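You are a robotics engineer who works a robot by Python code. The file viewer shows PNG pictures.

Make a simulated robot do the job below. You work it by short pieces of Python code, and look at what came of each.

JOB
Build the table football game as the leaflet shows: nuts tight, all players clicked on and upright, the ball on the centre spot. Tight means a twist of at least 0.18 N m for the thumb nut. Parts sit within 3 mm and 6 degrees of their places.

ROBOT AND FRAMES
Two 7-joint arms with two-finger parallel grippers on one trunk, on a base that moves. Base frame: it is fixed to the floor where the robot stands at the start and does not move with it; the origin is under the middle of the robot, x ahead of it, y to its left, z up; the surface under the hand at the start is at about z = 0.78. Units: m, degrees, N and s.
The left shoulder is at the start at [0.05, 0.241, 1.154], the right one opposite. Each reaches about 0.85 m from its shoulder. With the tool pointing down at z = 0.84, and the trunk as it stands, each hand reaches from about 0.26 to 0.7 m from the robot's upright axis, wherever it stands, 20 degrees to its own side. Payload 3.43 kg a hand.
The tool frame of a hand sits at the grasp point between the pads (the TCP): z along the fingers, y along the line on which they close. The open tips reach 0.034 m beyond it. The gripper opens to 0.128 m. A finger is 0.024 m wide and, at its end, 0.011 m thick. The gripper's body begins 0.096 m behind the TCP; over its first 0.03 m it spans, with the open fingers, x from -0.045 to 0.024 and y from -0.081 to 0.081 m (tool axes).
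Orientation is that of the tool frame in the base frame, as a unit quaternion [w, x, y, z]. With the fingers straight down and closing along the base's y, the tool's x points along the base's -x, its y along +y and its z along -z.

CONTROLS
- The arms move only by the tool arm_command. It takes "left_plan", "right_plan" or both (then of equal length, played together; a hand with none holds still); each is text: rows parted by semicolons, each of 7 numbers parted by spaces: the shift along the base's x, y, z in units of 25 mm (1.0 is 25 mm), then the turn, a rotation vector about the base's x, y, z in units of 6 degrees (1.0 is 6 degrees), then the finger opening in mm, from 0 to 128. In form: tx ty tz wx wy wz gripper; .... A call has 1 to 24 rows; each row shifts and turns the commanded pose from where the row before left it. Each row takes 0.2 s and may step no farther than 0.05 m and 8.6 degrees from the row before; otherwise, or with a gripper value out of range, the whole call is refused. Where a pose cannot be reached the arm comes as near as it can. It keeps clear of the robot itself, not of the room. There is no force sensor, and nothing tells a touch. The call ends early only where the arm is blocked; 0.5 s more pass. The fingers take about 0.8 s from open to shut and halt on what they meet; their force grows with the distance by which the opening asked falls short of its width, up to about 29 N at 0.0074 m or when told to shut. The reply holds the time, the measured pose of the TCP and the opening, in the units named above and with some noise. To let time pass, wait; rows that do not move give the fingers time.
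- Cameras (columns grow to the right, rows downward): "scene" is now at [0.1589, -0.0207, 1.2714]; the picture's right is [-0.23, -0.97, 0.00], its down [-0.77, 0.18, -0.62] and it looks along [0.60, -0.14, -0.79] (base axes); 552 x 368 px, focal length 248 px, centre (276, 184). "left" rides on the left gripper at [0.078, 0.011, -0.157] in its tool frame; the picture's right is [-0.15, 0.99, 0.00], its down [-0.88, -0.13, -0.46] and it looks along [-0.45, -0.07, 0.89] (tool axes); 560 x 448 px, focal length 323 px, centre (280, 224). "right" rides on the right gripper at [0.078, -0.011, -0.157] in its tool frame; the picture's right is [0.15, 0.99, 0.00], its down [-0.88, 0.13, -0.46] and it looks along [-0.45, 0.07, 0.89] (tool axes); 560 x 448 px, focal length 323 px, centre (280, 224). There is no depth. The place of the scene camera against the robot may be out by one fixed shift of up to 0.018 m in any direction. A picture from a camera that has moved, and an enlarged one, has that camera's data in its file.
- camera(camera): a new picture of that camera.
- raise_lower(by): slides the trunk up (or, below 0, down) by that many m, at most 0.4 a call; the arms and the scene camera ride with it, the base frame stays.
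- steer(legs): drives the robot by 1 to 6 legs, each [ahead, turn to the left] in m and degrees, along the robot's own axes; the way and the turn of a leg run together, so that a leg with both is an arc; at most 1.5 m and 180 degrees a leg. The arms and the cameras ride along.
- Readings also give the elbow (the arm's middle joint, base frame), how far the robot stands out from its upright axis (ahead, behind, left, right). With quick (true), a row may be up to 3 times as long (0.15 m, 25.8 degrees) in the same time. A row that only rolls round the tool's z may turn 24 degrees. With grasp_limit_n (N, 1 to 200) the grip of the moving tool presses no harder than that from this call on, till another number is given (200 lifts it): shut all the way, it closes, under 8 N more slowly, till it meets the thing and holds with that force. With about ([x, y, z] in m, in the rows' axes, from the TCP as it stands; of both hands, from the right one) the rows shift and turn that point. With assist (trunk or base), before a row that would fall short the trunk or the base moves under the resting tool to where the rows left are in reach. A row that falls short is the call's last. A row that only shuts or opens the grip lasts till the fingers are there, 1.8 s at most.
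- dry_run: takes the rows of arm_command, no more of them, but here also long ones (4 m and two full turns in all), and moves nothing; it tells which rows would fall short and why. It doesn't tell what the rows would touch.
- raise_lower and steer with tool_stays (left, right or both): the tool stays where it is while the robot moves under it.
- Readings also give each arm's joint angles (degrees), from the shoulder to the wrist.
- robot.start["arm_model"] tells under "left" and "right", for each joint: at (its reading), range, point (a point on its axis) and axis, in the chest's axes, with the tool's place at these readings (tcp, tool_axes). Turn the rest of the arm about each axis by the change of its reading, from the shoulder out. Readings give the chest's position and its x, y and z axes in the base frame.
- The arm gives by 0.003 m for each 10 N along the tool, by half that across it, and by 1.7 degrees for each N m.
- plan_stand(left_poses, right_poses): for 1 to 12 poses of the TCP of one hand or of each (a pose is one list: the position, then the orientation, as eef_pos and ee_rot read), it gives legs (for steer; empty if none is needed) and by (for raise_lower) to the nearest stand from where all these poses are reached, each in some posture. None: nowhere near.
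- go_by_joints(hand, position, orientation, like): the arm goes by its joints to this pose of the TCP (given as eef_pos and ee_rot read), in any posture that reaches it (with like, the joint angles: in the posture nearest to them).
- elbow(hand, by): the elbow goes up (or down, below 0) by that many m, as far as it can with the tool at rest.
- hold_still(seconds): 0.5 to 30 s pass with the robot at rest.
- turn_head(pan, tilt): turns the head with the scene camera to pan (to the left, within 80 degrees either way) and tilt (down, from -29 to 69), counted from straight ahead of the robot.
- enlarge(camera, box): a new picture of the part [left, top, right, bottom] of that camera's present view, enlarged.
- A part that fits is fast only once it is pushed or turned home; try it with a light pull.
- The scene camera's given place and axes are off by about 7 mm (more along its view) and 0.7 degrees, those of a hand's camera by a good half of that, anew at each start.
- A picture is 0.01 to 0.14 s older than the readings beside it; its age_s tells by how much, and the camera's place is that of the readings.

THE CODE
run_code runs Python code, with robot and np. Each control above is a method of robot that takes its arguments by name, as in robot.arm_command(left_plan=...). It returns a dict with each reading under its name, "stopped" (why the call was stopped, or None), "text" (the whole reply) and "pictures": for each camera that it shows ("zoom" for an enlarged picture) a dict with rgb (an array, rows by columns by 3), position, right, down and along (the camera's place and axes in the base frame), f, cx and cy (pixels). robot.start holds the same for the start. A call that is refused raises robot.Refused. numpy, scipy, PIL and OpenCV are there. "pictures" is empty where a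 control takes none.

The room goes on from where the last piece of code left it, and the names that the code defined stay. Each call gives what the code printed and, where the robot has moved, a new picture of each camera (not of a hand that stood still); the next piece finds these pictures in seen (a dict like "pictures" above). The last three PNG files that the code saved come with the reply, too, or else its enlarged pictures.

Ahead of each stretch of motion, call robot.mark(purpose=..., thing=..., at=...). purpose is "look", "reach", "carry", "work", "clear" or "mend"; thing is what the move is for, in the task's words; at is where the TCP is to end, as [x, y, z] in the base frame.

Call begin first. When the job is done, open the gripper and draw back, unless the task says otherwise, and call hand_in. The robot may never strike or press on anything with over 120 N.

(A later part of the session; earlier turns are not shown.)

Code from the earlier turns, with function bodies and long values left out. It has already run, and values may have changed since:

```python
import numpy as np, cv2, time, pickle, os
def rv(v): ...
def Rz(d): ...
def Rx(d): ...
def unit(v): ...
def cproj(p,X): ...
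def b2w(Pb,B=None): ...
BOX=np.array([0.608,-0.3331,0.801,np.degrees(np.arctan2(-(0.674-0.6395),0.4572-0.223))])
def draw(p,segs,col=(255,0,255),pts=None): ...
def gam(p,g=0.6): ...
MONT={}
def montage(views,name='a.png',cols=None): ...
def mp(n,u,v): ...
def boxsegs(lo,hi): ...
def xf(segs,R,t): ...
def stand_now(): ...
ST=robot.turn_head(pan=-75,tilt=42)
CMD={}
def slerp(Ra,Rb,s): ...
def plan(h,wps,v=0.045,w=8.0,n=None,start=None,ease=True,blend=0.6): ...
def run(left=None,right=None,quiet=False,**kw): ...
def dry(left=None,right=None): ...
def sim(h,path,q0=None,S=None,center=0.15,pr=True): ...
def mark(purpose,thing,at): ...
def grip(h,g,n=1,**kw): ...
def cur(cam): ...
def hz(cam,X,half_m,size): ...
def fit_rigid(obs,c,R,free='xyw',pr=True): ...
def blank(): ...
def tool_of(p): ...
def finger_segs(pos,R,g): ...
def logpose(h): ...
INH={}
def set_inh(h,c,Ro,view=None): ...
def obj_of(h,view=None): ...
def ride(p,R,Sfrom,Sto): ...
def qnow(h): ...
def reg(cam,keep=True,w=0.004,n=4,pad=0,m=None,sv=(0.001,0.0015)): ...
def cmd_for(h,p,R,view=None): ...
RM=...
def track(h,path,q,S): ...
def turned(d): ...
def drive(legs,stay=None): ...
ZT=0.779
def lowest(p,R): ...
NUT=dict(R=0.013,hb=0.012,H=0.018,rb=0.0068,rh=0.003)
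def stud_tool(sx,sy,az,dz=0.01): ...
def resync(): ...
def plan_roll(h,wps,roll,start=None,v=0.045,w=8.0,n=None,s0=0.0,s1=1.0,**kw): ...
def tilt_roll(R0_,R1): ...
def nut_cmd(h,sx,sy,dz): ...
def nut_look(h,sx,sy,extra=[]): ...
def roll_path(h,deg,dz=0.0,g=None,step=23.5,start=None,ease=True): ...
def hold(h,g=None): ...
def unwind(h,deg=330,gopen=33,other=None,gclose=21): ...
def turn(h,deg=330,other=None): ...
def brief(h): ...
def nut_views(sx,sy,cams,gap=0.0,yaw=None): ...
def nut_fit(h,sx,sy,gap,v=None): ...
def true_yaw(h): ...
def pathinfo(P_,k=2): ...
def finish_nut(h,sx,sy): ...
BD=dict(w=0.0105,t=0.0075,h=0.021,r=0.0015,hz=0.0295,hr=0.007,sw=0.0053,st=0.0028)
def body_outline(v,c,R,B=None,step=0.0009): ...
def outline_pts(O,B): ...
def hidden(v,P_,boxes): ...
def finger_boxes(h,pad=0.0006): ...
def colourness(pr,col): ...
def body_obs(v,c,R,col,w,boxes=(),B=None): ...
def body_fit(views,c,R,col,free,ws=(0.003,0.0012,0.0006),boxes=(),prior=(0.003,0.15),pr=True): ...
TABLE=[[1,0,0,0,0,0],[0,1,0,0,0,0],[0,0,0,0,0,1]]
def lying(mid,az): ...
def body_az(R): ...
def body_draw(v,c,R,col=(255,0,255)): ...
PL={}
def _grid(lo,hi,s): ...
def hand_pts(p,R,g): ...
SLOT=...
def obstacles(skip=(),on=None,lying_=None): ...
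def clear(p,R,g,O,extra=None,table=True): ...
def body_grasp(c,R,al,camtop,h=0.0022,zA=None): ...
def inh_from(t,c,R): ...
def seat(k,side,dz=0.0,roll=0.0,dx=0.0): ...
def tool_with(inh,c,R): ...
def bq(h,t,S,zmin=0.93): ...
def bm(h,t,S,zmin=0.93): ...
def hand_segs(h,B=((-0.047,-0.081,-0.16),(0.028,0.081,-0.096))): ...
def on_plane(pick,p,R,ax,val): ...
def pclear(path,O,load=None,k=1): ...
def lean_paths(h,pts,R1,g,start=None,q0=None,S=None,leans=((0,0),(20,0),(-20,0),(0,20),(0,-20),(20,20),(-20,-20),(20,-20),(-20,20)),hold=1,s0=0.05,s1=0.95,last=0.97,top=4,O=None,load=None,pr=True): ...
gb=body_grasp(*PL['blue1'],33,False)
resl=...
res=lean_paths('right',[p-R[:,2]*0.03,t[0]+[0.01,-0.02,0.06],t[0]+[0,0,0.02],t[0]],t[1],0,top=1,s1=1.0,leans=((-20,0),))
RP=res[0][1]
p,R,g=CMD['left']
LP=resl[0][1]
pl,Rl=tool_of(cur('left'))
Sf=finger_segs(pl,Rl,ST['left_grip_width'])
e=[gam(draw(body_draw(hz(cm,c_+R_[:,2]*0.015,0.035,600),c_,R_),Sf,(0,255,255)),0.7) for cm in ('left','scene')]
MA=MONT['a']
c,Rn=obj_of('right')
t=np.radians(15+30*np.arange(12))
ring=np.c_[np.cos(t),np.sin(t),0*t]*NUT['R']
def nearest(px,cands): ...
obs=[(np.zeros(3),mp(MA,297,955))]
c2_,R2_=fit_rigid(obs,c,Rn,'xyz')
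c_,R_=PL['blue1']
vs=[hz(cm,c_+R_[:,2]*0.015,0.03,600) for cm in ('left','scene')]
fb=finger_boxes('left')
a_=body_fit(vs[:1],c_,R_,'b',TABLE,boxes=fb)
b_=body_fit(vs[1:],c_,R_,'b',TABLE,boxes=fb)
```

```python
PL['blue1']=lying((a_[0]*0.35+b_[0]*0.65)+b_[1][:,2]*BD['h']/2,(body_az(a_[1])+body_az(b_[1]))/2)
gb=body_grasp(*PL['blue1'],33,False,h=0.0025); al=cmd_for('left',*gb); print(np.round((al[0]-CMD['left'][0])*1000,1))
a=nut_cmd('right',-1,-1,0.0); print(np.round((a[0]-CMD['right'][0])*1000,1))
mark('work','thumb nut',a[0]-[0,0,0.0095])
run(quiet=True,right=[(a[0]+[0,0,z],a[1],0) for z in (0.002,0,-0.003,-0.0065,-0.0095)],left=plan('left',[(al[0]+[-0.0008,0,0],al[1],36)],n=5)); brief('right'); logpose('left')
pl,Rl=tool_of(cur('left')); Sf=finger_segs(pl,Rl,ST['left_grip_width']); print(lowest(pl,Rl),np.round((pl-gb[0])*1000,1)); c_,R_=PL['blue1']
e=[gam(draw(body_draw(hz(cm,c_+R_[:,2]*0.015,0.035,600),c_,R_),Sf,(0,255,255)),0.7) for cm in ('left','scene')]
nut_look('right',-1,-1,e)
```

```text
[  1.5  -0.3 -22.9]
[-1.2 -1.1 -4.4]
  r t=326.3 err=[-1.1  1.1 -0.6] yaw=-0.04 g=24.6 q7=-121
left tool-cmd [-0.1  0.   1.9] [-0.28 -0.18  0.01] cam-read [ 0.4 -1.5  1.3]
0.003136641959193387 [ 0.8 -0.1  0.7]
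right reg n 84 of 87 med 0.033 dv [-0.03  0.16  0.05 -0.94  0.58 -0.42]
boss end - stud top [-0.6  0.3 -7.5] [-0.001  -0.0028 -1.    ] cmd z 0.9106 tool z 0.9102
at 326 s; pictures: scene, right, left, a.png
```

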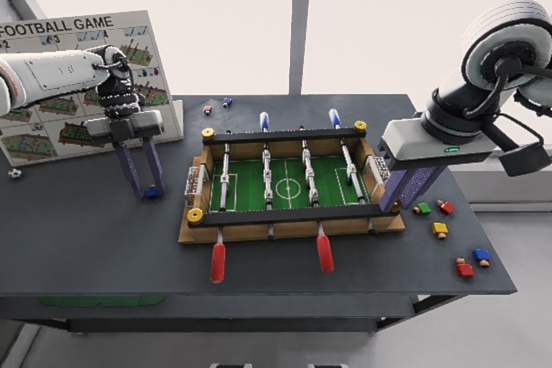

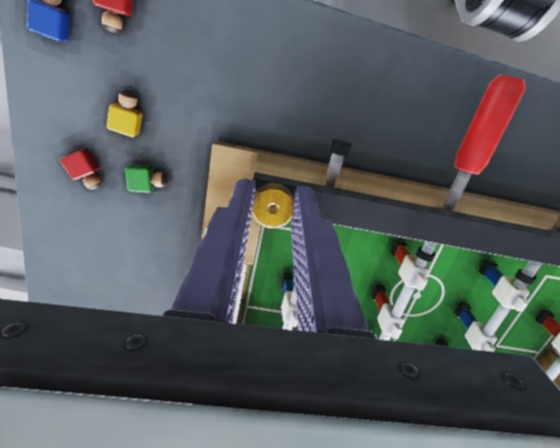

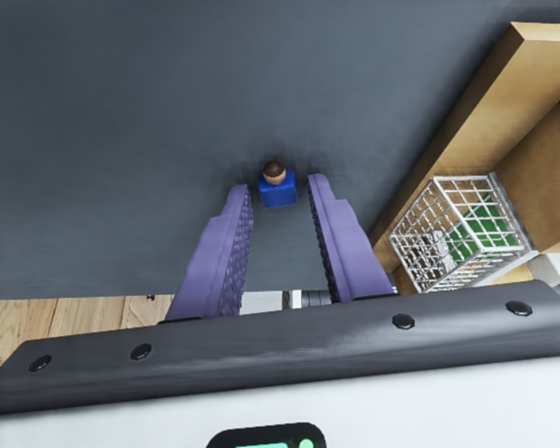

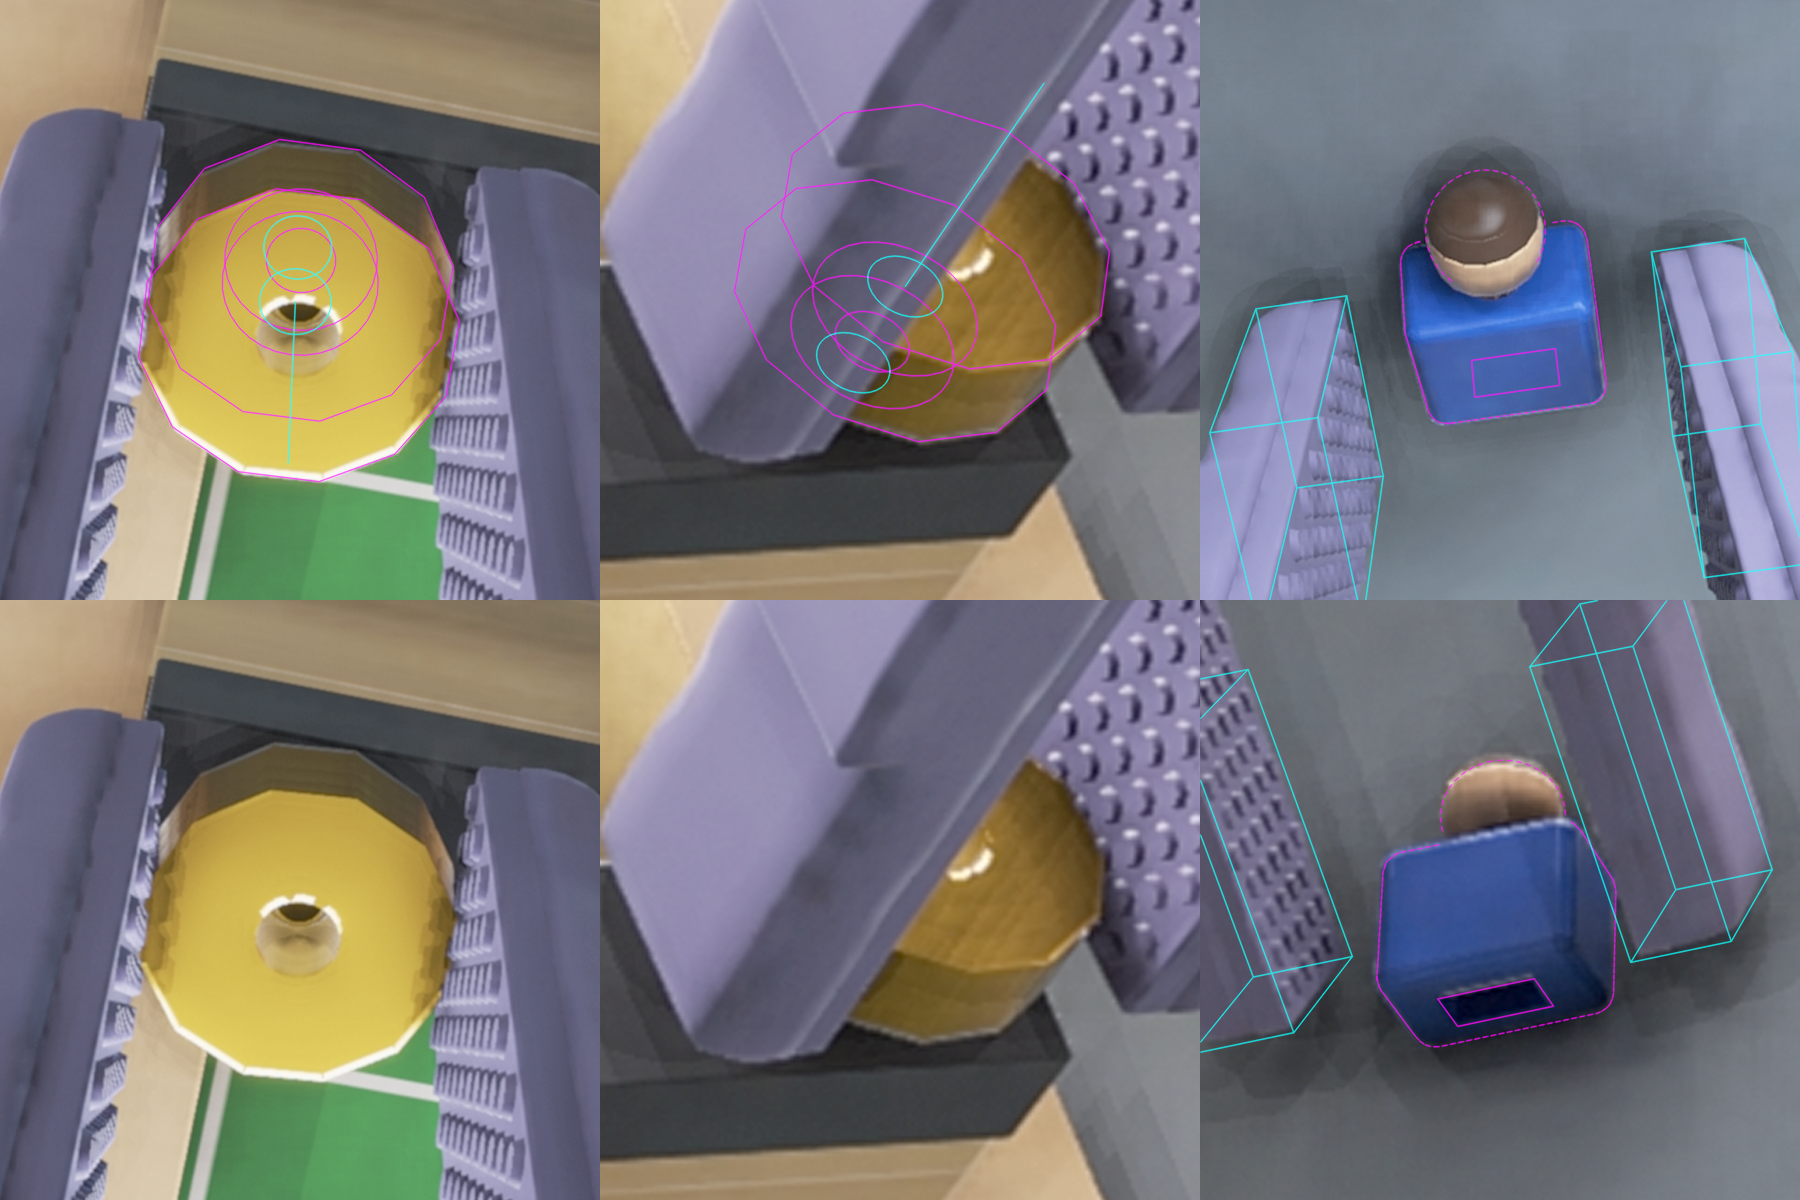

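```python
for n in ('green','yellow','red2'):
    c_,R_=PL[n]; v=hz('right',c_+R_[:,2]*0.015,0.03,600); w=hz('scene',c_+R_[:,2]*0.015,0.03,600); print(n)
    body_fit([v],c_,R_,n[0],TABLE); body_fit([w],c_,R_,n[0],TABLE); body_fit([v,w],c_,R_,n[0],TABLE+[[0,0,1,0,0,0]])
p,R,g=CMD['right']; e_=np.array([INH['right'][0][0],0,0]); ax=p+R@e_
RP=[(ax-Rk@e_,Rk,0) for _,Rk,_ in roll_path('right',283,step=23.8,ease=False)]
run(right=RP,left=hold('left',0),quick=True,quiet=True); brief('right'); brief('left'); logpose('left')
pl,Rl=tool_of(cur('left')); Sf=finger_segs(pl,Rl,ST['left_grip_width']); c_,R_=PL['blue1']
e=[gam(draw(body_draw(hz(cm,c_+R_[:,2]*0.015,0.035,600),c_,R_),Sf,(0,255,255)),0.7) for cm in ('left','scene')]
nut_look('right',-1,-1,e)
```

```text
green
  fit n=[124] in=0.89 d=[ 0.3 -0.9  0.4] +-[0.1 0.1 0.6]
  fit n=[113] in=0.72 d=[ 0.3 -1.2  0.6] +-[0.1 0.1 0.6]
  fit n=[123, 114] in=0.76 d=[ 0.4 -1.1  0.1 -0.6] +-[0.2 0.3 0.5 0.5]
yellow
  fit n=[129] in=1.00 d=[-0.  -0.8  0. ] +-[0.1 0.1 0.5]
  fit n=[127] in=0.87 d=[ 0.1 -1.1  0. ] +-[0.1 0.1 0.6]
  fit n=[129, 127] in=0.93 d=[-0.2 -0.3 -0.1  1. ] +-[0.1 0.2 0.4 0.3]
red2
  fit n=[131] in=0.95 d=[0.  0.1 0.7] +-[0.1 0.1 0.6]
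  fit n=[129] in=0.81 d=[ 0.2 -0.   0.8] +-[0.1 0.1 0.6]
  fit n=[131, 128] in=0.86 d=[ 0.2 -0.1  0.6 -0.3] +-[0.2 0.3 0.4 0.5]
  r t=329.0 err=[-1.8  0.4 -2.1] yaw=-0.14 g=24.6 q7=161
  l t=329.0 err=[-0.2  0.6  1.7] yaw=0.06 g=21.2 q7=23
left tool-cmd [-0.   0.   2.3] [-0.28 -0.2   0.01] cam-read [ 0.3 -1.5  1.3]
right reg n 47 of 47 med 0.017 dv [-0.21 -0.    0.28 -0.09 -0.79  1.09]
boss end - stud top [-0.3 -0.  -8.2] [ 0.0055 -0.0011 -1.    ] cmd z 0.9106 tool z 0.9095
at 329 s; pictures: scene, right, left, a.png
```

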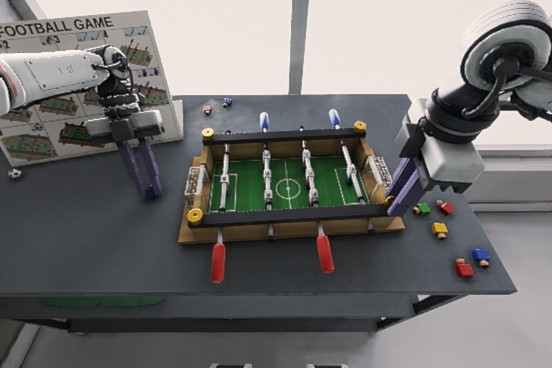

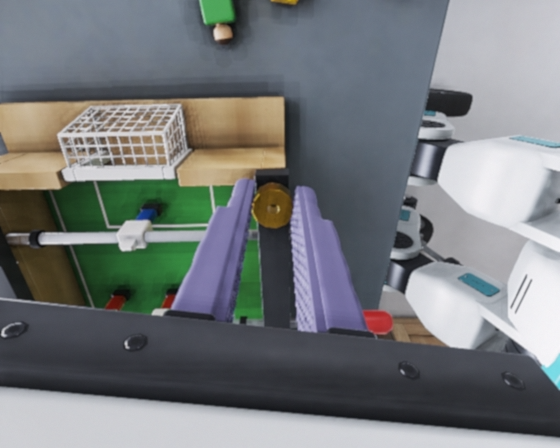

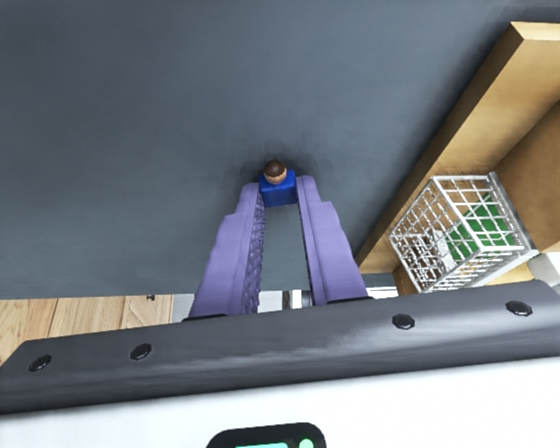

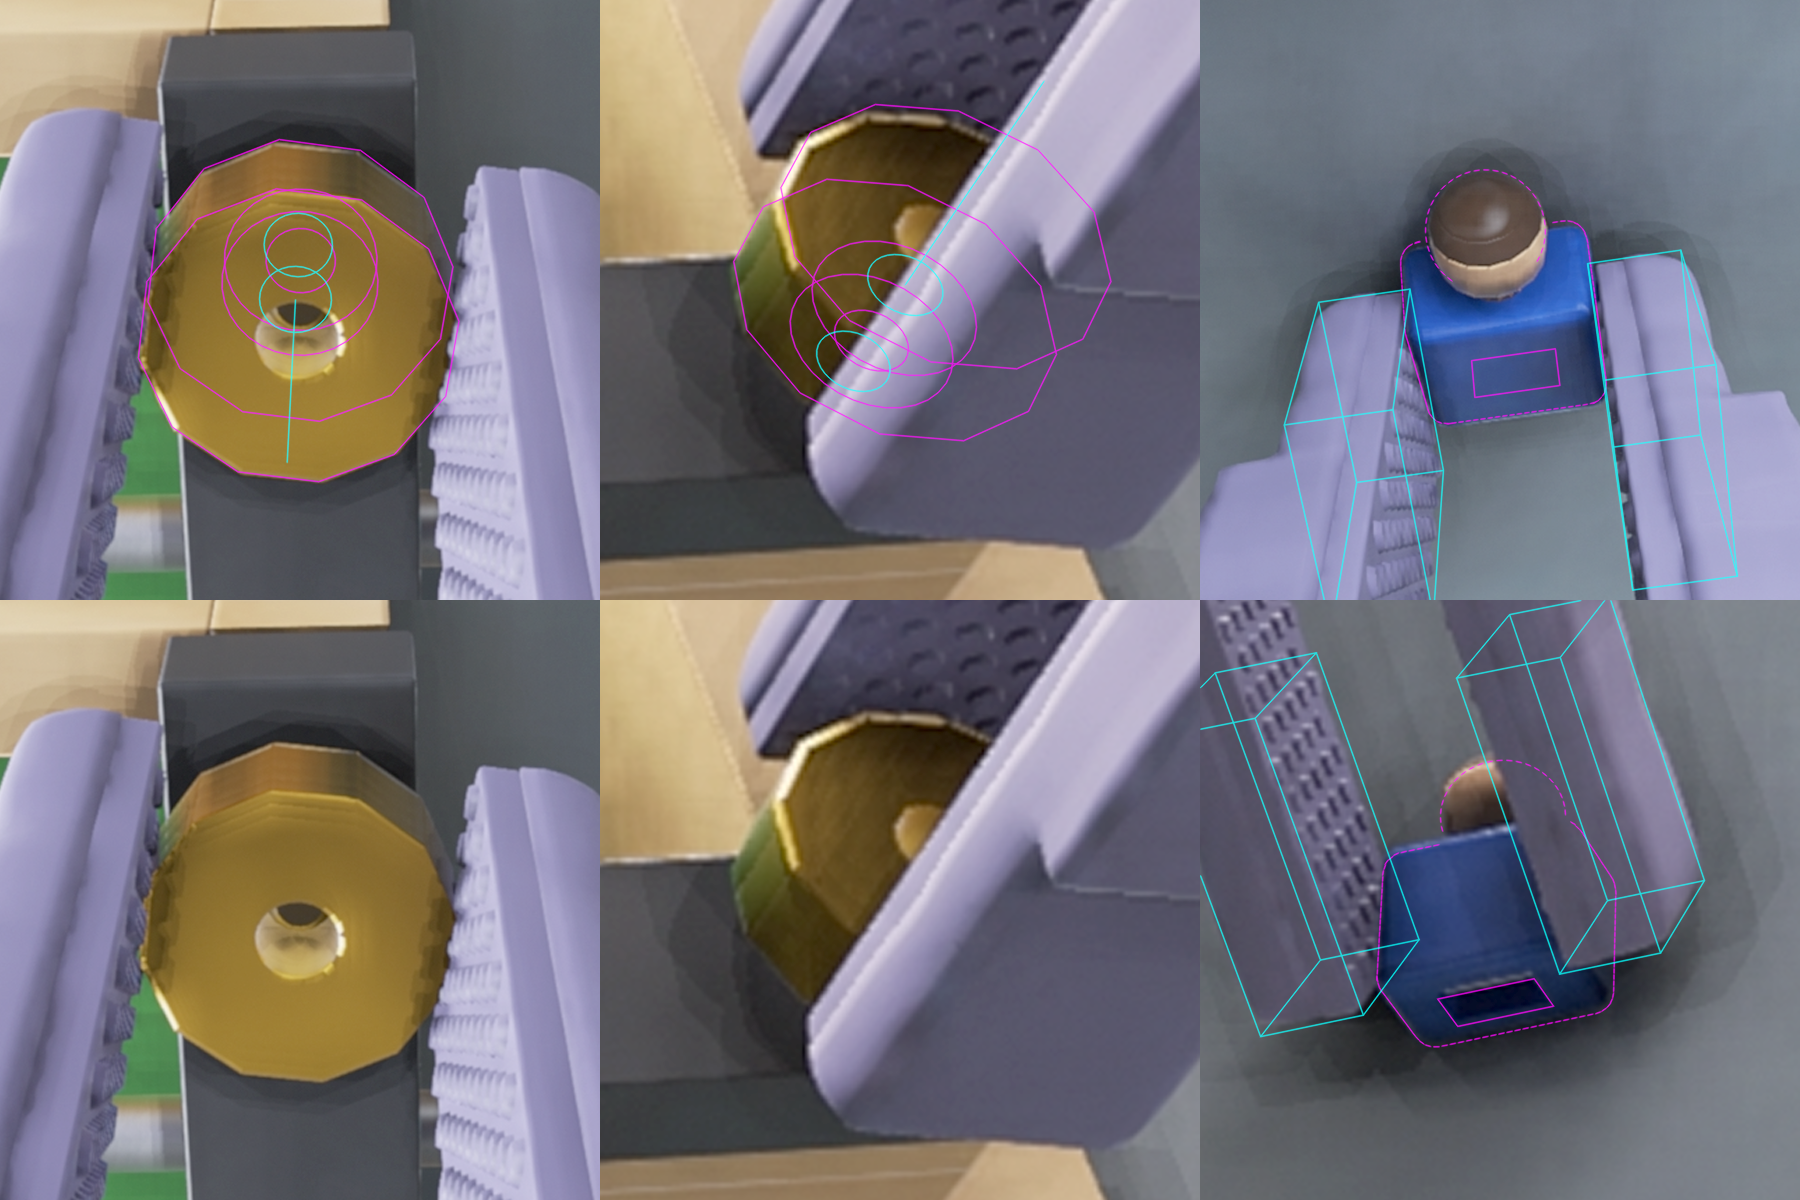

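```python
for n in ('green','yellow','red2','blue3','red3'):
    c_,R_=PL[n]; w=hz('scene',c_+R_[:,2]*0.015,0.03,600); 
    if n in('blue3','red3'): PL[n]=body_fit([w],c_,R_,n[0],TABLE)
PL['green']=lying([0.4957,-0.6076],-91.9); PL['yellow']=lying([0.4459,-0.6134],-16.9); PL['red2']=(PL['red2'][0],Rz(0.7)@PL['red2'][1])
def inhand_fit(h,col,cams=None,pr=True,prior=(0.0015,0.03),ws=(0.002,0.001,0.0006),extra=()):
    """refit the held body: shifts along the tool's x and z, turn about the closing axis"""
    c,R=obj_of(h); pos,Rt=tool_of(cur(h)); vs=[hz(cm,c+R[:,2]*0.015,0.028,600) for cm in (cams or (h,'scene'))]
    for v in vs: v['w']=1.0 if v['cam']==h else 0.6
    c,R=body_fit(vs,c,R,col,[np.r_[Rt[:,0],0,0,0],np.r_[Rt[:,2],0,0,0],np.r_[0,0,0,Rt[:,1]]]+list(extra),ws=ws,boxes=finger_boxes(h),prior=prior,pr=pr); set_inh(h,c,R); return vs
def grab(h,n):
    c,R=PL[n]; pos,Rt=tool_of(cur(h)); t=Rt.T@(c+R[:,2]*0.01-pos); t[1]=0; Rr=Rt.T@R; x=np.array([0,np.sign(Rr[1,0]),0]); z=unit(Rr[:,2]*[1,0,1]); Rr=np.stack([x,np.cross(z,x),z],1)
    INH[h]=(t-z*0.01,Rr); HELD[h]=n
HELD={}
grab('left','blue1'); print(np.round(INH['left'][0]*1000,1),np.round(inh_from(gb,*PL['blue1'])[0]*1000,1))
vs=inhand_fit('left','b'); print(np.round(INH['left'][0]*1000,1))
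montage([gam(body_draw(v,*obj_of('left')),0.7) for v in vs],'a.png',2)
jobs=[('yellow','right',32,False),('blue3','right',32,False),('green','right',30,False),('red3','right',35,False),('red2','right',33,False),('redB','left',50,True),('blueB','left',36,True)]
T_=[body_grasp(*PL[n],al,ct) for n,h,al,ct in jobs]; H_=[j[1] for j in jobs]; inh32=inh_from(T_[0],*PL['yellow']); N_=[j[0] for j in jobs]
for k in ('yk','gk','r0','r1','b0'): T_.append(tool_with(inh32,*seat(k,-1))); H_.append('right'); N_.append(k)
for k,inh in (('b1',INH['left']),('b2',inh_from(T_[6],*PL['blueB'])),('r2',inh_from(T_[5],*PL['redB']))): T_.append(tool_with(inh,*seat(k,1))); H_.append('left'); N_.append(k)
print('            ',' '.join(f'{n:>6s}' for n in N_))
for d in (-13,-15,-17,-19):
    for dz in (-0.08,-0.04,0):
        S_=turned(d); S_[3]=1.152+dz
        print(f'd{d:3d} z{dz:5.2f} ',' '.join(f'{bm(h,t,S_)[0]:6d}' for h,t in zip(H_,T_)).replace('-99','  .'))
```

```text
fit n=[120] in=0.78 d=[-0.2 -0.6  0.8] +-[0.1 0.1 0.7]
  fit n=[114] in=0.93 d=[ 0.2 -1.  -0.8] +-[0.1 0.1 0.7]
[-2.4  0.  38.9] [-2.1 -0.  37.4]
  fit n=[69, 47] in=0.90 d=[ 0.  -0.8  0.7] +-[0.1 0.2 0.9]
[-2.3 -0.  38.2]
             yellow  blue3  green   red3   red2   redB  blueB     yk     gk     r0     r1     b0     b1     b2     r2
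d-13 z-0.08      18     12     26     19     14     28     32     29     42     56     50     49     41     52     31
d-13 z-0.04      20     15     26     20     17     25     27     28     43     57     48     48     43     56     32
d-13 z 0.00      20     18     28     23     18     22     16     27     43     56     47     47     46     59     32
d-15 z-0.08      20     14     26     19     14     27     38     26     41     55     46     46     39     51     30
d-15 z-0.04      22     16     26     20     16     23     33     25     41     55     45     45     41     54     31
d-15 z 0.00      21     20     28     23     17     20     26     24     41     53     43     44     44     57     31
d-17 z-0.08      22     15     26     18     13     26     42     23     39     52     42     43     37     50     29
d-17 z-0.04      24     18     27     21     15     22     39     22     40     51     41     42     39     52     30
d-17 z 0.00      22     21     29     22     17     19     33     20     40     50     39     41     43     55     31
d-19 z-0.08      23     17     26     18     12     25     46     20     37     49     39     40     36     48     27
d-19 z-0.04      26     19     28     20     14     21     43     19     38     48     37     39     38     50     28
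d-19 z 0.00      23     23     29     22     15     17     38     17     37     47     35     38     41     53     30
at 329 s; pictures: a.png
```

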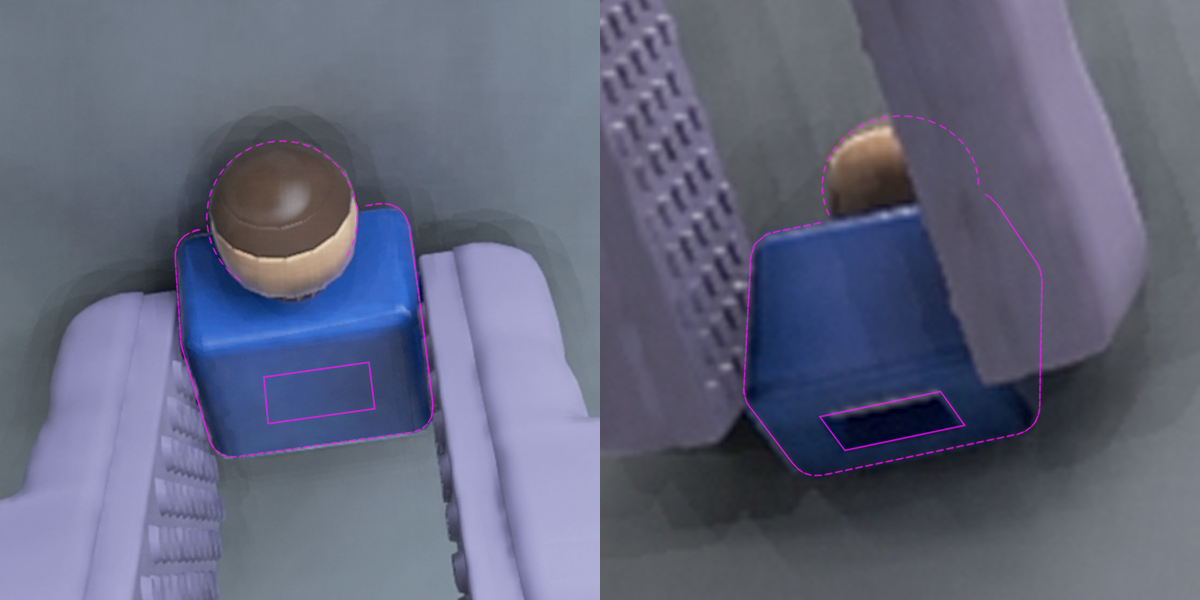

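```python
S=stand_now(); D_=turned(-15); tb=tool_with(INH['left'],*seat('b1',1)); wD=(tb[0]+[0.0,0.17,0.11],tb[1]); wN=ride(*wD,D_,S); print(np.round(wN[0],3))
p,R,g=CMD['left']
res=lean_paths('left',[p+[-0.005,0,0.06],(p+wN[0])/2+[-0.02,0,0.05],wN[0]],wN[1],0,O=obstacles(skip=('blue1',)),load=INH['left'],top=2); LP=res[0][1]; pathinfo(LP,2)
p,R,g=CMD['right']; ax=p+R@e_
P_=[(p,R,33),(ax,R,33)]+roll_path('right',-330,g=33,step=23.8,ease=False,start=[ax,R,33]); P_+=[(ax,P_[-1][1],0)]
print(len(LP),len(P_))
LP=hold('left')+LP
assert len(LP)<len(P_) or True
run(right=P_,left=LP[:16],quiet=True); turn('right',other=LP[16:] or None); brief('right')
for k in range(2):
    unwind('right',gclose=0); turn('right'); brief('right')
reg('right',keep=False); y=nut_fit('right',-1,-1,0.0009)
unwind('right',gclose=0); turn('right',297); brief('right')
reg('right',keep=False); logpose('right'); y=nut_fit('right',-1,-1,0.0)
nut_views(-1,-1,['right','scene'],0.0,y)
```

```text
[0.573 0.032 0.984]
  l lean(20, -20) n=18 roll=105 m=14 ez=1.13 jump=10 [92, 99, -99, 110, -37, 62, -79] (49, 'cam', 'leaflet', 1)
  l lean(0, -20) n=18 roll=105 m=14 ez=1.13 jump=9 [90, 99, -98, 110, -37, 62, -79] (50, 'cam', 'leaflet', 1)
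[ 0.679 -0.025  0.83 ] tipz 0.795 z [-0.54 -0.02 -0.84] cam [ 0.84  -0.017  0.913]
[ 0.673 -0.023  0.871] tipz 0.834 z [-0.53 -0.06 -0.85] cam [ 0.832 -0.029  0.958]
[ 0.663 -0.019  0.889] tipz 0.848 z [-0.46 -0.17 -0.87] cam [ 0.812 -0.027  0.992]
[ 0.652 -0.015  0.901] tipz 0.86 z [-0.38 -0.3  -0.88] cam [ 0.784 -0.017  1.024]
[ 0.64  -0.01   0.913] tipz 0.873 z [-0.28 -0.43 -0.86] cam [ 0.751 -0.003  1.056]
[ 0.629 -0.005  0.926] tipz 0.885 z [-0.18 -0.54 -0.82] cam [0.712 0.014 1.085]
[ 0.618 -0.001  0.938] tipz 0.899 z [-0.08 -0.64 -0.77] cam [0.668 0.035 1.108]
[0.603 0.008 0.953] tipz 0.919 z [ 0.02 -0.73 -0.69] cam [0.619 0.062 1.125]
[0.578 0.028 0.979] tipz 0.949 z [ 0.08 -0.81 -0.58] cam [0.571 0.104 1.143]
18 17
  r t=337.3 err=[-0.6  1.2 -0.9] yaw=-0.14 g=24.6 q7=161
  r t=345.1 err=[-0.8  1.5 -1.4] yaw=-0.07 g=24.5 q7=161
  r t=352.9 err=[-0.9  0.9 -2.6] yaw=-0.14 g=24.5 q7=161
right reg n 50 of 50 med 0.016 dv [-0.47 -0.17  0.19 -0.27 -0.29  0.58]
  nut flats against fingers 0.2 deg (ccw +), off -0.39,-0.04 R 13.02 score 28.7
  r t=360.5 err=[-0.6  0.6 -3. ] yaw=0.28 g=24.6 q7=128
right reg n 62 of 62 med 0.02 dv [ 0.03 -1.13 -0.01  2.4  -0.98  0.36]
right tool-cmd [-0.4  0.8 -2.3] [-0.28  0.15  0.22] cam-read [-0.2  1.8  1.1]
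  nut flats against fingers 4.8 deg (ccw +), off -0.15,0.08 R 13.07 score 32.4
at 360 s; pictures: scene, right, left, a.png
```

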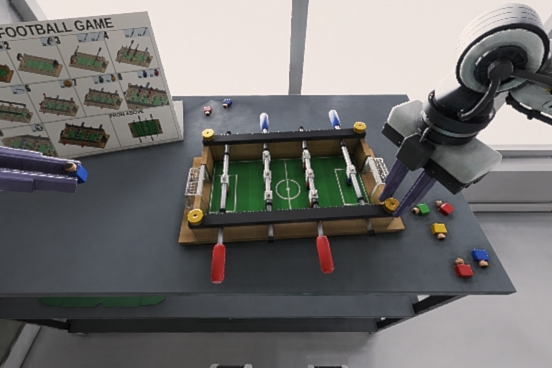

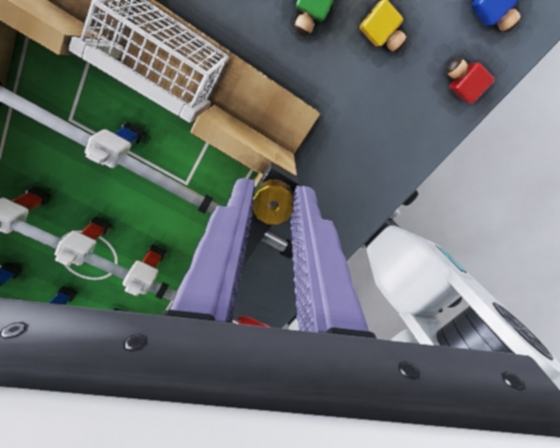

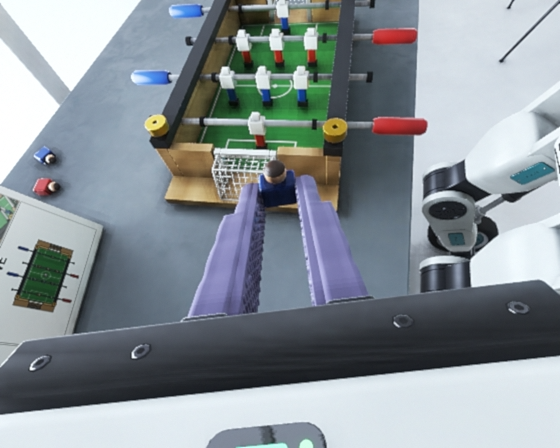

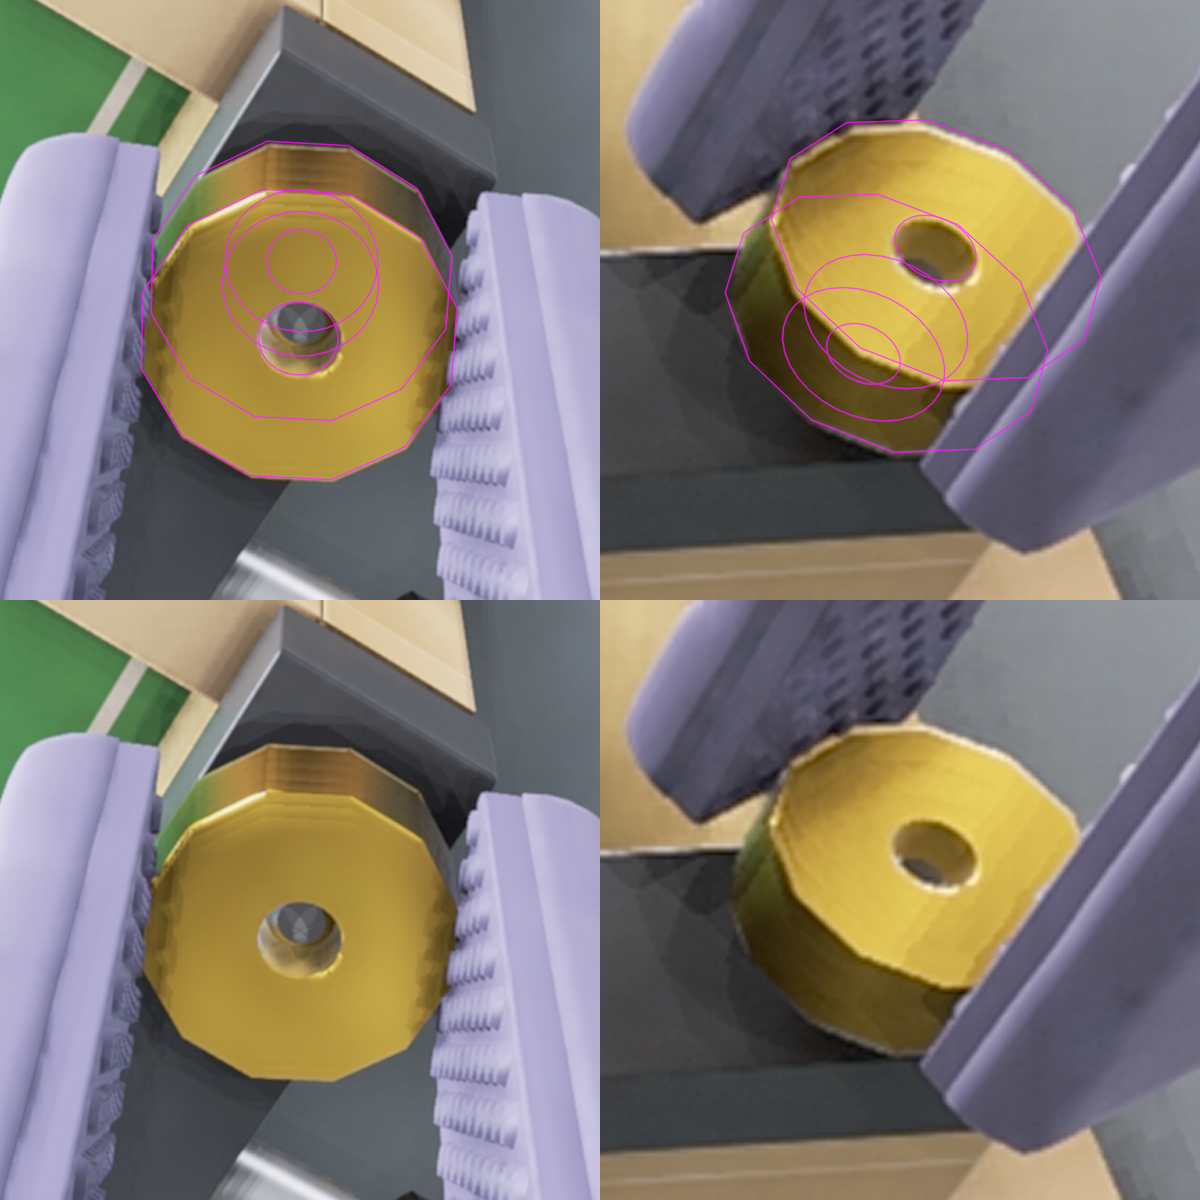

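```python
finish_nut('right',-1,-1); y=nut_fit('right',-1,-1,0.0)
S=stand_now(); D_=turned(-15); p,R,g=CMD['right']; pD,RD=ride(p+[0,0,0.04],R,S,D_); print(np.round(pD,3))
for al,ct in ((32,False),(32,True),(28,False)):
    gy=body_grasp(*PL['yellow'],al,ct); print(al,ct,bm('right',gy,D_))
    res=lean_paths('right',[pD+[0,0,0.001],(pD+gy[0])/2+[0,0,0.03],gy[0]+[0,0,0.05],gy[0]+[0,0,0.022]],gy[1],36,start=[pD,RD,34],S=D_,top=3)
    if res:
        P2=plan('right',[(gy[0],gy[1],36)],start=res[0][1][-1]); m,qs,_,_=track('right',P2,res[0][3][-1],D_); print('  grasp m',m)
        tk=tool_with(inh_from(gy,*PL['yellow']),*seat('yk',-1,0.013))
        lean_paths('right',[gy[0]+[0,0,0.06],(gy[0]+tk[0])/2+[0,0,0.12],tk[0]+[0,0,0.04],tk[0]],tk[1],0,start=[*gy,0],q0=qs[-1],S=D_,top=2)
blank()
```

```text
right reg n 66 of 66 med 0.017 dv [ 0.69 -0.22 -0.72  0.16 -0.91 -0.49]
spring back 0.41 -> N m 0.24 [ 0.1  0.   0.1 -0.3  0.1  0.   0.1]
  nut flats against fingers 4.8 deg (ccw +), off -0.16,-0.02 R 13.06 score 34.6
[ 0.394 -0.567  0.951]
32 False (20, array([  74.0665,   60.986 , -102.173 ,  125.8026, -143.7288,   59.9618, -108.7724]))
  r lean(0, 0) n=35 roll=-253 m=9 ez=1.10 jump=8 [73, 62, -96, 128, -140, 63, -112] 
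  r lean(0, -20) n=36 roll=-253 m=9 ez=1.10 jump=8 [70, 62, -93, 128, -140, 64, -113] 
  r lean(20, 20) n=36 roll=-253 m=9 ez=1.08 jump=10 [61, 62, -83, 128, -141, 67, -117] 
  grasp m 20.23729598474003
  r lean(0, 0) n=18 roll=100 m=22 ez=1.02 jump=8 [62, 0, -72, 61, -71, 60, -67] 
  r lean(-20, 20) n=19 roll=100 m=22 ez=1.01 jump=8 [60, -1, -67, 61, -77, 63, -67] 
32 True (20, array([  74.0665,   60.986 , -102.173 ,  125.8026, -143.7288,   59.9618,   71.2276]))
  r lean(0, 0) n=12 roll=-73 m=10 ez=1.07 jump=8 [57, 62, -79, 128, -141, 68, 62] 
  r lean(20, 0) n=14 roll=-73 m=11 ez=1.06 jump=9 [52, 61, -73, 128, -141, 70, 60] 
  r lean(0, -20) n=13 roll=-73 m=10 ez=1.07 jump=7 [56, 62, -77, 128, -141, 68, 61] 
  grasp m 19.706166946405034
  r lean(20, 0) n=21 roll=100 m=22 ez=1.01 jump=7 [60, -1, -67, 61, -77, 62, 114] 
  r lean(20, -20) n=21 roll=100 m=22 ez=1.01 jump=9 [60, -1, -68, 61, -75, 62, 113] 
28 False (28, array([  88.9316,   57.0991, -116.6645,  123.5544, -135.7284,   56.2679, -106.4147]))
  r lean(0, 0) n=35 roll=-253 m=9 ez=1.10 jump=8 [73, 61, -94, 125, -133, 65, -116] 
  r lean(0, -20) n=36 roll=-253 m=9 ez=1.10 jump=8 [71, 61, -92, 125, -133, 66, -117] 
  r lean(20, 20) n=36 roll=-253 m=8 ez=1.08 jump=10 [62, 60, -81, 125, -134, 70, -120] 
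  grasp m 27.443502218099468
  r lean(0, 0) n=18 roll=99 m=23 ez=1.01 jump=8 [60, 0, -70, 59, -68, 59, -72] 
  r lean(-20, 20) n=19 roll=99 m=22 ez=1.00 jump=8 [58, -1, -65, 59, -73, 62, -71]
at 361 s; pictures: scene, right, z.png
```

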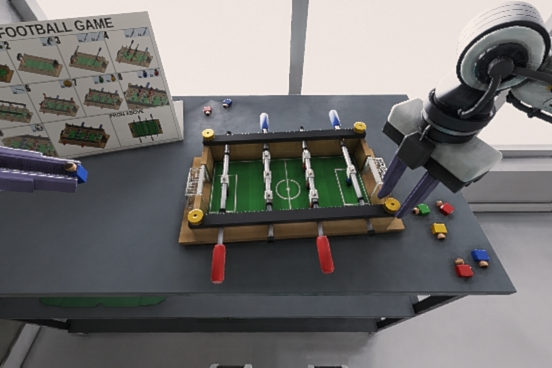

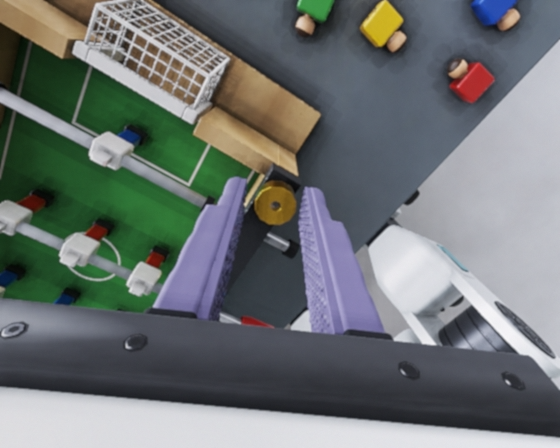

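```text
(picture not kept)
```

```python
p,R,g=CMD['right']
mark('clear','thumb nut',p+[0,0,0.04])
run(right=plan('right',[(p+[0,0,0.04],R,36)],n=2),quiet=True)
gy=body_grasp(*PL['yellow'],32,True)
mark('reach','yellow keeper body',gy[0])
drive([[0,-15+0.4]]); resync()
m=reg('scene',keep=False); dv=cur('scene').pop('dv')
reg('left',keep=False); logpose('left'); logpose('right')
c_,R_=PL['yellow']; w=hz('scene',c_+R_[:,2]*0.015,0.03,600); a_=body_fit([w],c_,R_,'y',TABLE); montage([gam(body_draw(w,*a_),0.7)],'a.png')
```

```text
l p=[ 0.6189 -0.0844  0.9864] err=[0.6 0.6 2.2] rot=[0.15 0.   0.01] g=21.2 q=[94, 99, -101, 110, -38, 62, -78] elb=[0.4  0.28 1.15]
r p=[ 0.3948 -0.565   0.9503] err=[-0.7  0.9 -0.3] rot=[ 0.03  0.04 -0.14] g=35.4 q=[78, 49, -70, 118, -92, 103, 130] elb=[ 0.16 -0.74  1.12]
t 363.8 stand [  0.1322  -0.2065 -26.9494   1.1579] stopped None
[0.466, 0.28, 0.604, 0.529] u,v [ 0.173 -0.174  0.   ] delta -14.7
scene reg n 214 of 214 med 0.05 dv [-0.05  0.13 -0.08  0.01  0.04 -0.38]
left reg n 184 of 191 med 0.034 dv [ 0.57 -0.33  0.51 -0.93 -0.47 -0.44]
left tool-cmd [ 0.6 -0.5  0.6] [-0.05 -0.03 -0.03] cam-read [-1.1  0.2 -0.9]
right tool-cmd [0. 0. 0.] [0. 0. 0.] cam-read [ 2.   1.6 -0.3]
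  fit n=[125] in=0.84 d=[ 0.3  0.  -0.2] +-[0.1 0.1 0.6]
at 364 s; pictures: scene, right, left, a.png
```

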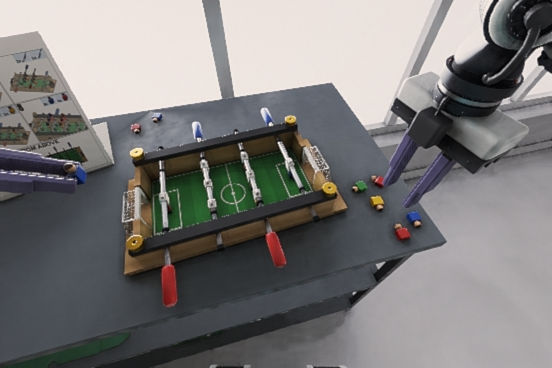

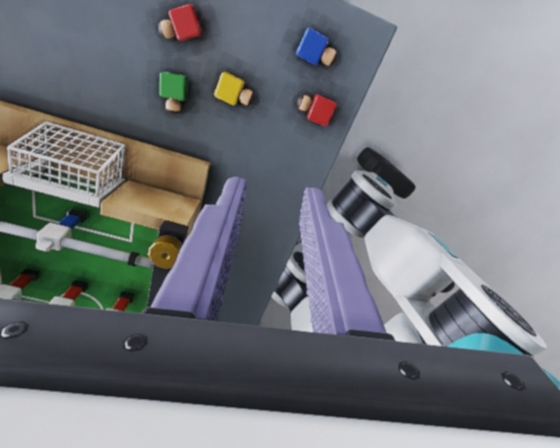

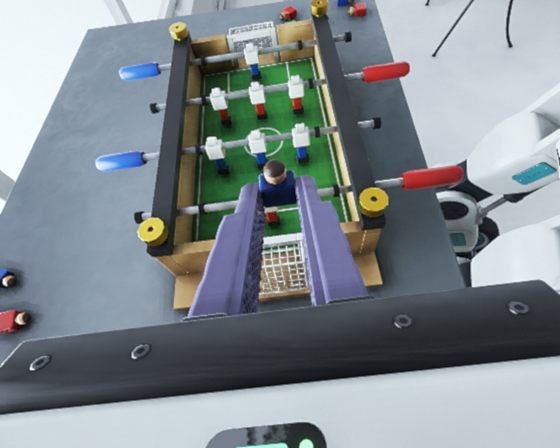

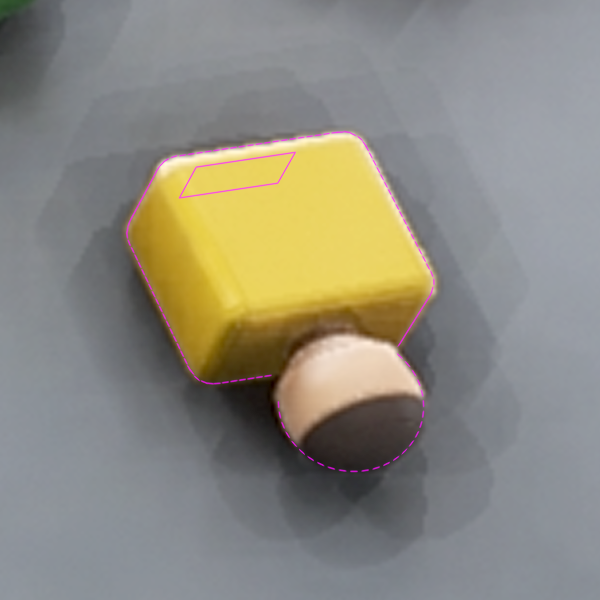

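```python
PL['yellow']=a_
def pick_look(h,n,cams=None):
    logpose(h); pos,Rt=tool_of(cur(h)); Sf=finger_segs(pos,Rt,ST[h+'_grip_width']); c_,R_=PL[n]
    vs=[hz(cm,c_+R_[:,2]*0.015,0.035,600) for cm in (cams or (h,'scene'))]; fb=finger_boxes(h)
    for v in vs: body_fit([v],c_,R_,n[0],TABLE,boxes=fb)
    A=min([pos+Rt@[sx*0.012,0,0.034] for sx in (1,-1)],key=lambda x:x[2]); print('corner A in body (x,y,z)',np.round(R_.T@(A-c_)*1000,1),'over table',round((A[2]-ZT)*1000,1),'g',round(ST[h+'_grip_width']*1000,1))
    montage([gam(draw(body_draw(v,c_,R_),Sf,(0,255,255)),0.7) for v in vs],'a.png',len(vs))
gy=body_grasp(*PL['yellow'],32,True,h=0.003); p,R,g=CMD['right']; O=obstacles()
res=lean_paths('right',[p+[0,0,0.001],(p+gy[0])/2+[0.01,0,0.03],gy[0]+[0,0,0.045],gy[0]+[0,0,0.02]],gy[1],36,top=2,O=O,s1=0.9); RP=res[0][1]
RP=RP[:-1]+plan('right',[(RP[-1][0],gy[1],36),(gy[0],gy[1],36)],start=RP[-2],n=3); pathinfo(RP,1); print(min(pclear(RP,O)))
run(right=RP); pick_look('right','yellow')
```

```text
r lean(0, 0) n=12 roll=-73 m=14 ez=1.09 jump=8 [63, 63, -86, 128, -141, 66, 64] (11, 'finger', 'yellow', 11)
  r lean(0, -20) n=13 roll=-73 m=14 ez=1.08 jump=7 [62, 63, -84, 128, -141, 66, 64] (11, 'finger', 'yellow', 12)
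[ 0.4   -0.567  0.946] tipz 0.912 z [ 0.03 -0.   -1.  ] cam [ 0.396 -0.656  1.104]
[ 0.406 -0.572  0.939] tipz 0.903 z [ 0.08 -0.02 -1.  ] cam [ 0.406 -0.658  1.098]
[ 0.412 -0.577  0.93 ] tipz 0.893 z [ 0.13 -0.04 -0.99] cam [ 0.416 -0.657  1.092]
[ 0.418 -0.582  0.922] tipz 0.884 z [ 0.19 -0.05 -0.98] cam [ 0.425 -0.655  1.087]
[ 0.423 -0.587  0.913] tipz 0.874 z [ 0.24 -0.07 -0.97] cam [ 0.431 -0.652  1.082]
[ 0.426 -0.591  0.903] tipz 0.865 z [ 0.29 -0.09 -0.95] cam [ 0.435 -0.646  1.075]
[ 0.429 -0.596  0.893] tipz 0.855 z [ 0.34 -0.1  -0.94] cam [ 0.438 -0.64   1.069]
[ 0.431 -0.601  0.883] tipz 0.845 z [ 0.38 -0.12 -0.92] cam [ 0.438 -0.632  1.061]
[ 0.433 -0.605  0.871] tipz 0.834 z [ 0.43 -0.13 -0.89] cam [ 0.437 -0.622  1.051]
[ 0.434 -0.608  0.859] tipz 0.823 z [ 0.47 -0.14 -0.87] cam [ 0.435 -0.612  1.04 ]
[ 0.435 -0.61   0.844] tipz 0.809 z [ 0.5  -0.15 -0.85] cam [ 0.43  -0.609  1.025]
[ 0.435 -0.61   0.836] tipz 0.801 z [ 0.5  -0.15 -0.85] cam [ 0.429 -0.608  1.017]
[ 0.435 -0.61   0.823] tipz 0.787 z [ 0.51 -0.16 -0.85] cam [ 0.428 -0.608  1.003]
[ 0.435 -0.61   0.817] tipz 0.782 z [ 0.51 -0.16 -0.85] cam [ 0.428 -0.608  0.998]
(7, 'finger', 'yellow', 12)
l p=[ 0.619  -0.0846  0.9864] err=[ 0.7 -0.1  0.3] rot=[ 0.01  0.01 -0.14] g=21.2 q=[95, 99, -101, 110, -38, 63, -78] elb=[0.4  0.27 1.15]
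r p=[ 0.4341 -0.6111  0.8175] err=[-0.9 -1.1  0.3] rot=[-0.05  0.08  0.17] g=35.4 q=[61, 62, -87, 126, -143, 64, 65] elb=[ 0.08 -0.75  1.08]
t 367.0 stand [  0.1325  -0.2057 -26.975    1.1543] stopped None
right tool-cmd [-1.6 -0.5 -0.1] [-0.    0.03  0.25] cam-read [-1.8  0.9 -0.9]
  fit n=[131] in=0.91 d=[-0.8  0.8  0. ] +-[0.1 0.1 0.5]
  fit n=[0] in=nan d=[0. 0. 0.] +-[ 6.   6.  17.2]
corner A in body (x,y,z) [ 0.9 -4.4 15.3] over table 2.9 g 35.4
at 367 s; pictures: scene, right, a.png
```

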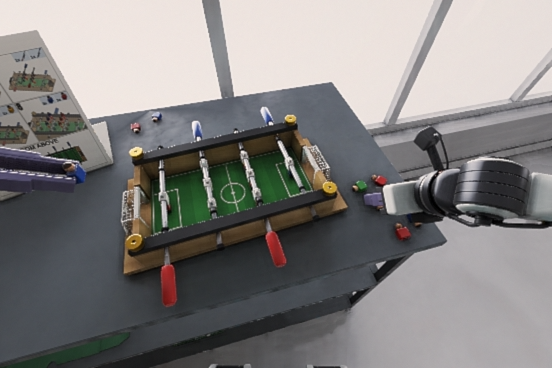

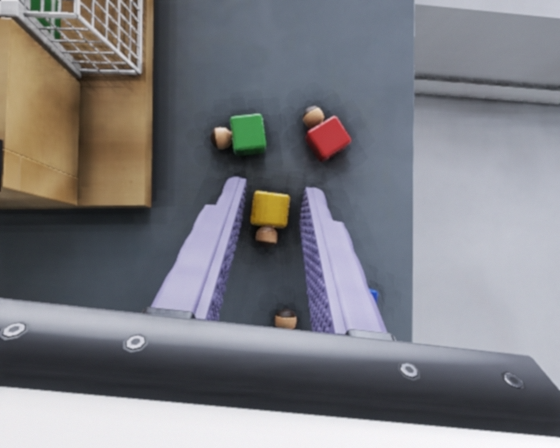

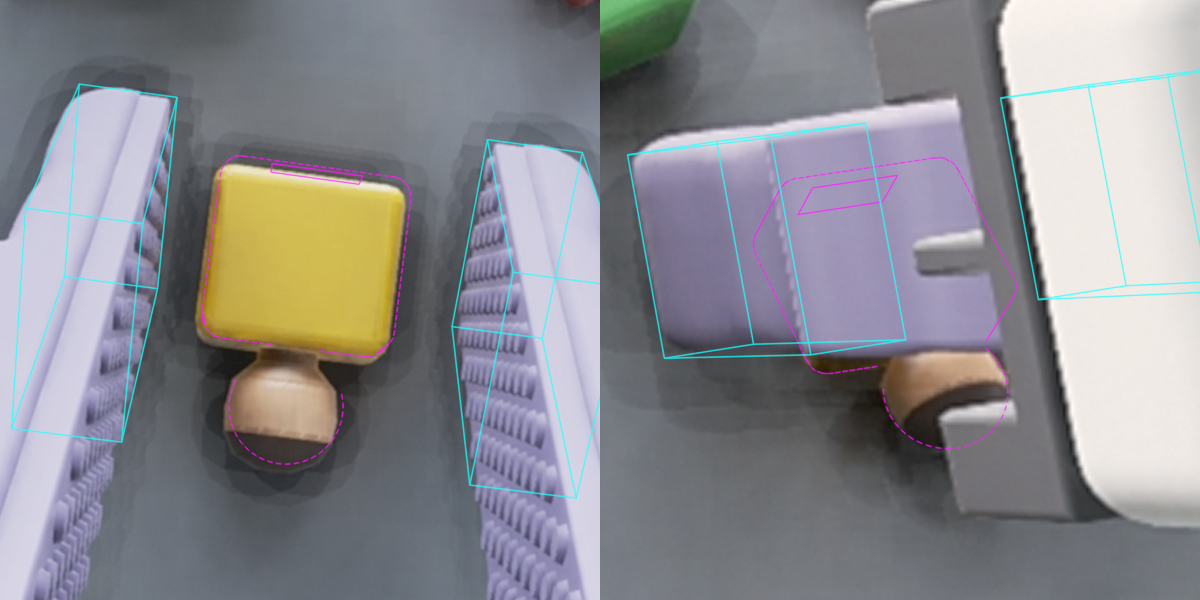

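```python
c_,R_=PL['yellow']; v=hz('right',c_+R_[:,2]*0.015,0.03,600); PL['yellow']=body_fit([v],c_,R_,'y',TABLE,boxes=finger_boxes('right'))
grip('right',0); grab('right','yellow'); print(np.round(INH['right'][0]*1000,1))
ROD={0.135:[-0.005,0.0],0.045:[0.0015,0.0],-0.045:[0.0,0.0],-0.135:[0.0,0.0]}   # shift along X, roll about X
def man(k): X,Y=SLOT[k]; return b2w([X+ROD[Y][0],Y,0.050]),Rz(BOX[3])@Rx(ROD[Y][1])
def man_segs(k):
    c,R=man(k); return xf(boxsegs([-RM['hw'],-RM['ht'],-RM['bot']],[RM['hw'],RM['ht'],RM['top']])+boxsegs([-RM['tw'],-RM['tt'],RM['top']],[RM['tw'],RM['tt'],RM['top']+RM['tl']])+boxsegs([-0.008,-0.007,-RM['leg']],[0.008,0.007,-RM['leg']+0.007]),R,c)
reg('left',keep=False)
vs=[(k,hz(cm,man(k)[0]-[0,0,0.014],0.036,600)) for k,cm in (('yk','scene'),('gk','scene'),('gk','left'),('b2','scene'),('b2','left'),('r1','scene'))]
montage([gam(draw(v,man_segs(k)),0.8) for k,v in vs],'a.png',3); MA=MONT['a']
```

```text
fit n=[133] in=0.95 d=[-0.9  0.8 -0. ] +-[0.1 0.1 0.5]
l p=[ 0.619  -0.0847  0.9864] err=[ 0.7 -0.2  0.3] rot=[ 0.01  0.01 -0.14] g=21.2 q=[95, 99, -101, 110, -38, 63, -78] elb=[0.4  0.27 1.15]
r p=[ 0.4341 -0.6111  0.8174] err=[-0.9 -1.1  0.2] rot=[-0.05  0.08  0.17] g=21.3 q=[61, 62, -87, 126, -143, 64, 65] elb=[ 0.08 -0.75  1.08]
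t 368.1 stand [  0.1325  -0.2057 -26.975    1.1543] stopped None
[ 2.5  0.  37.7]
left reg n 183 of 190 med 0.037 dv [ 0.55 -0.49  0.45 -0.22 -0.21  0.41]
at 368 s; pictures: scene, right, a.png
```

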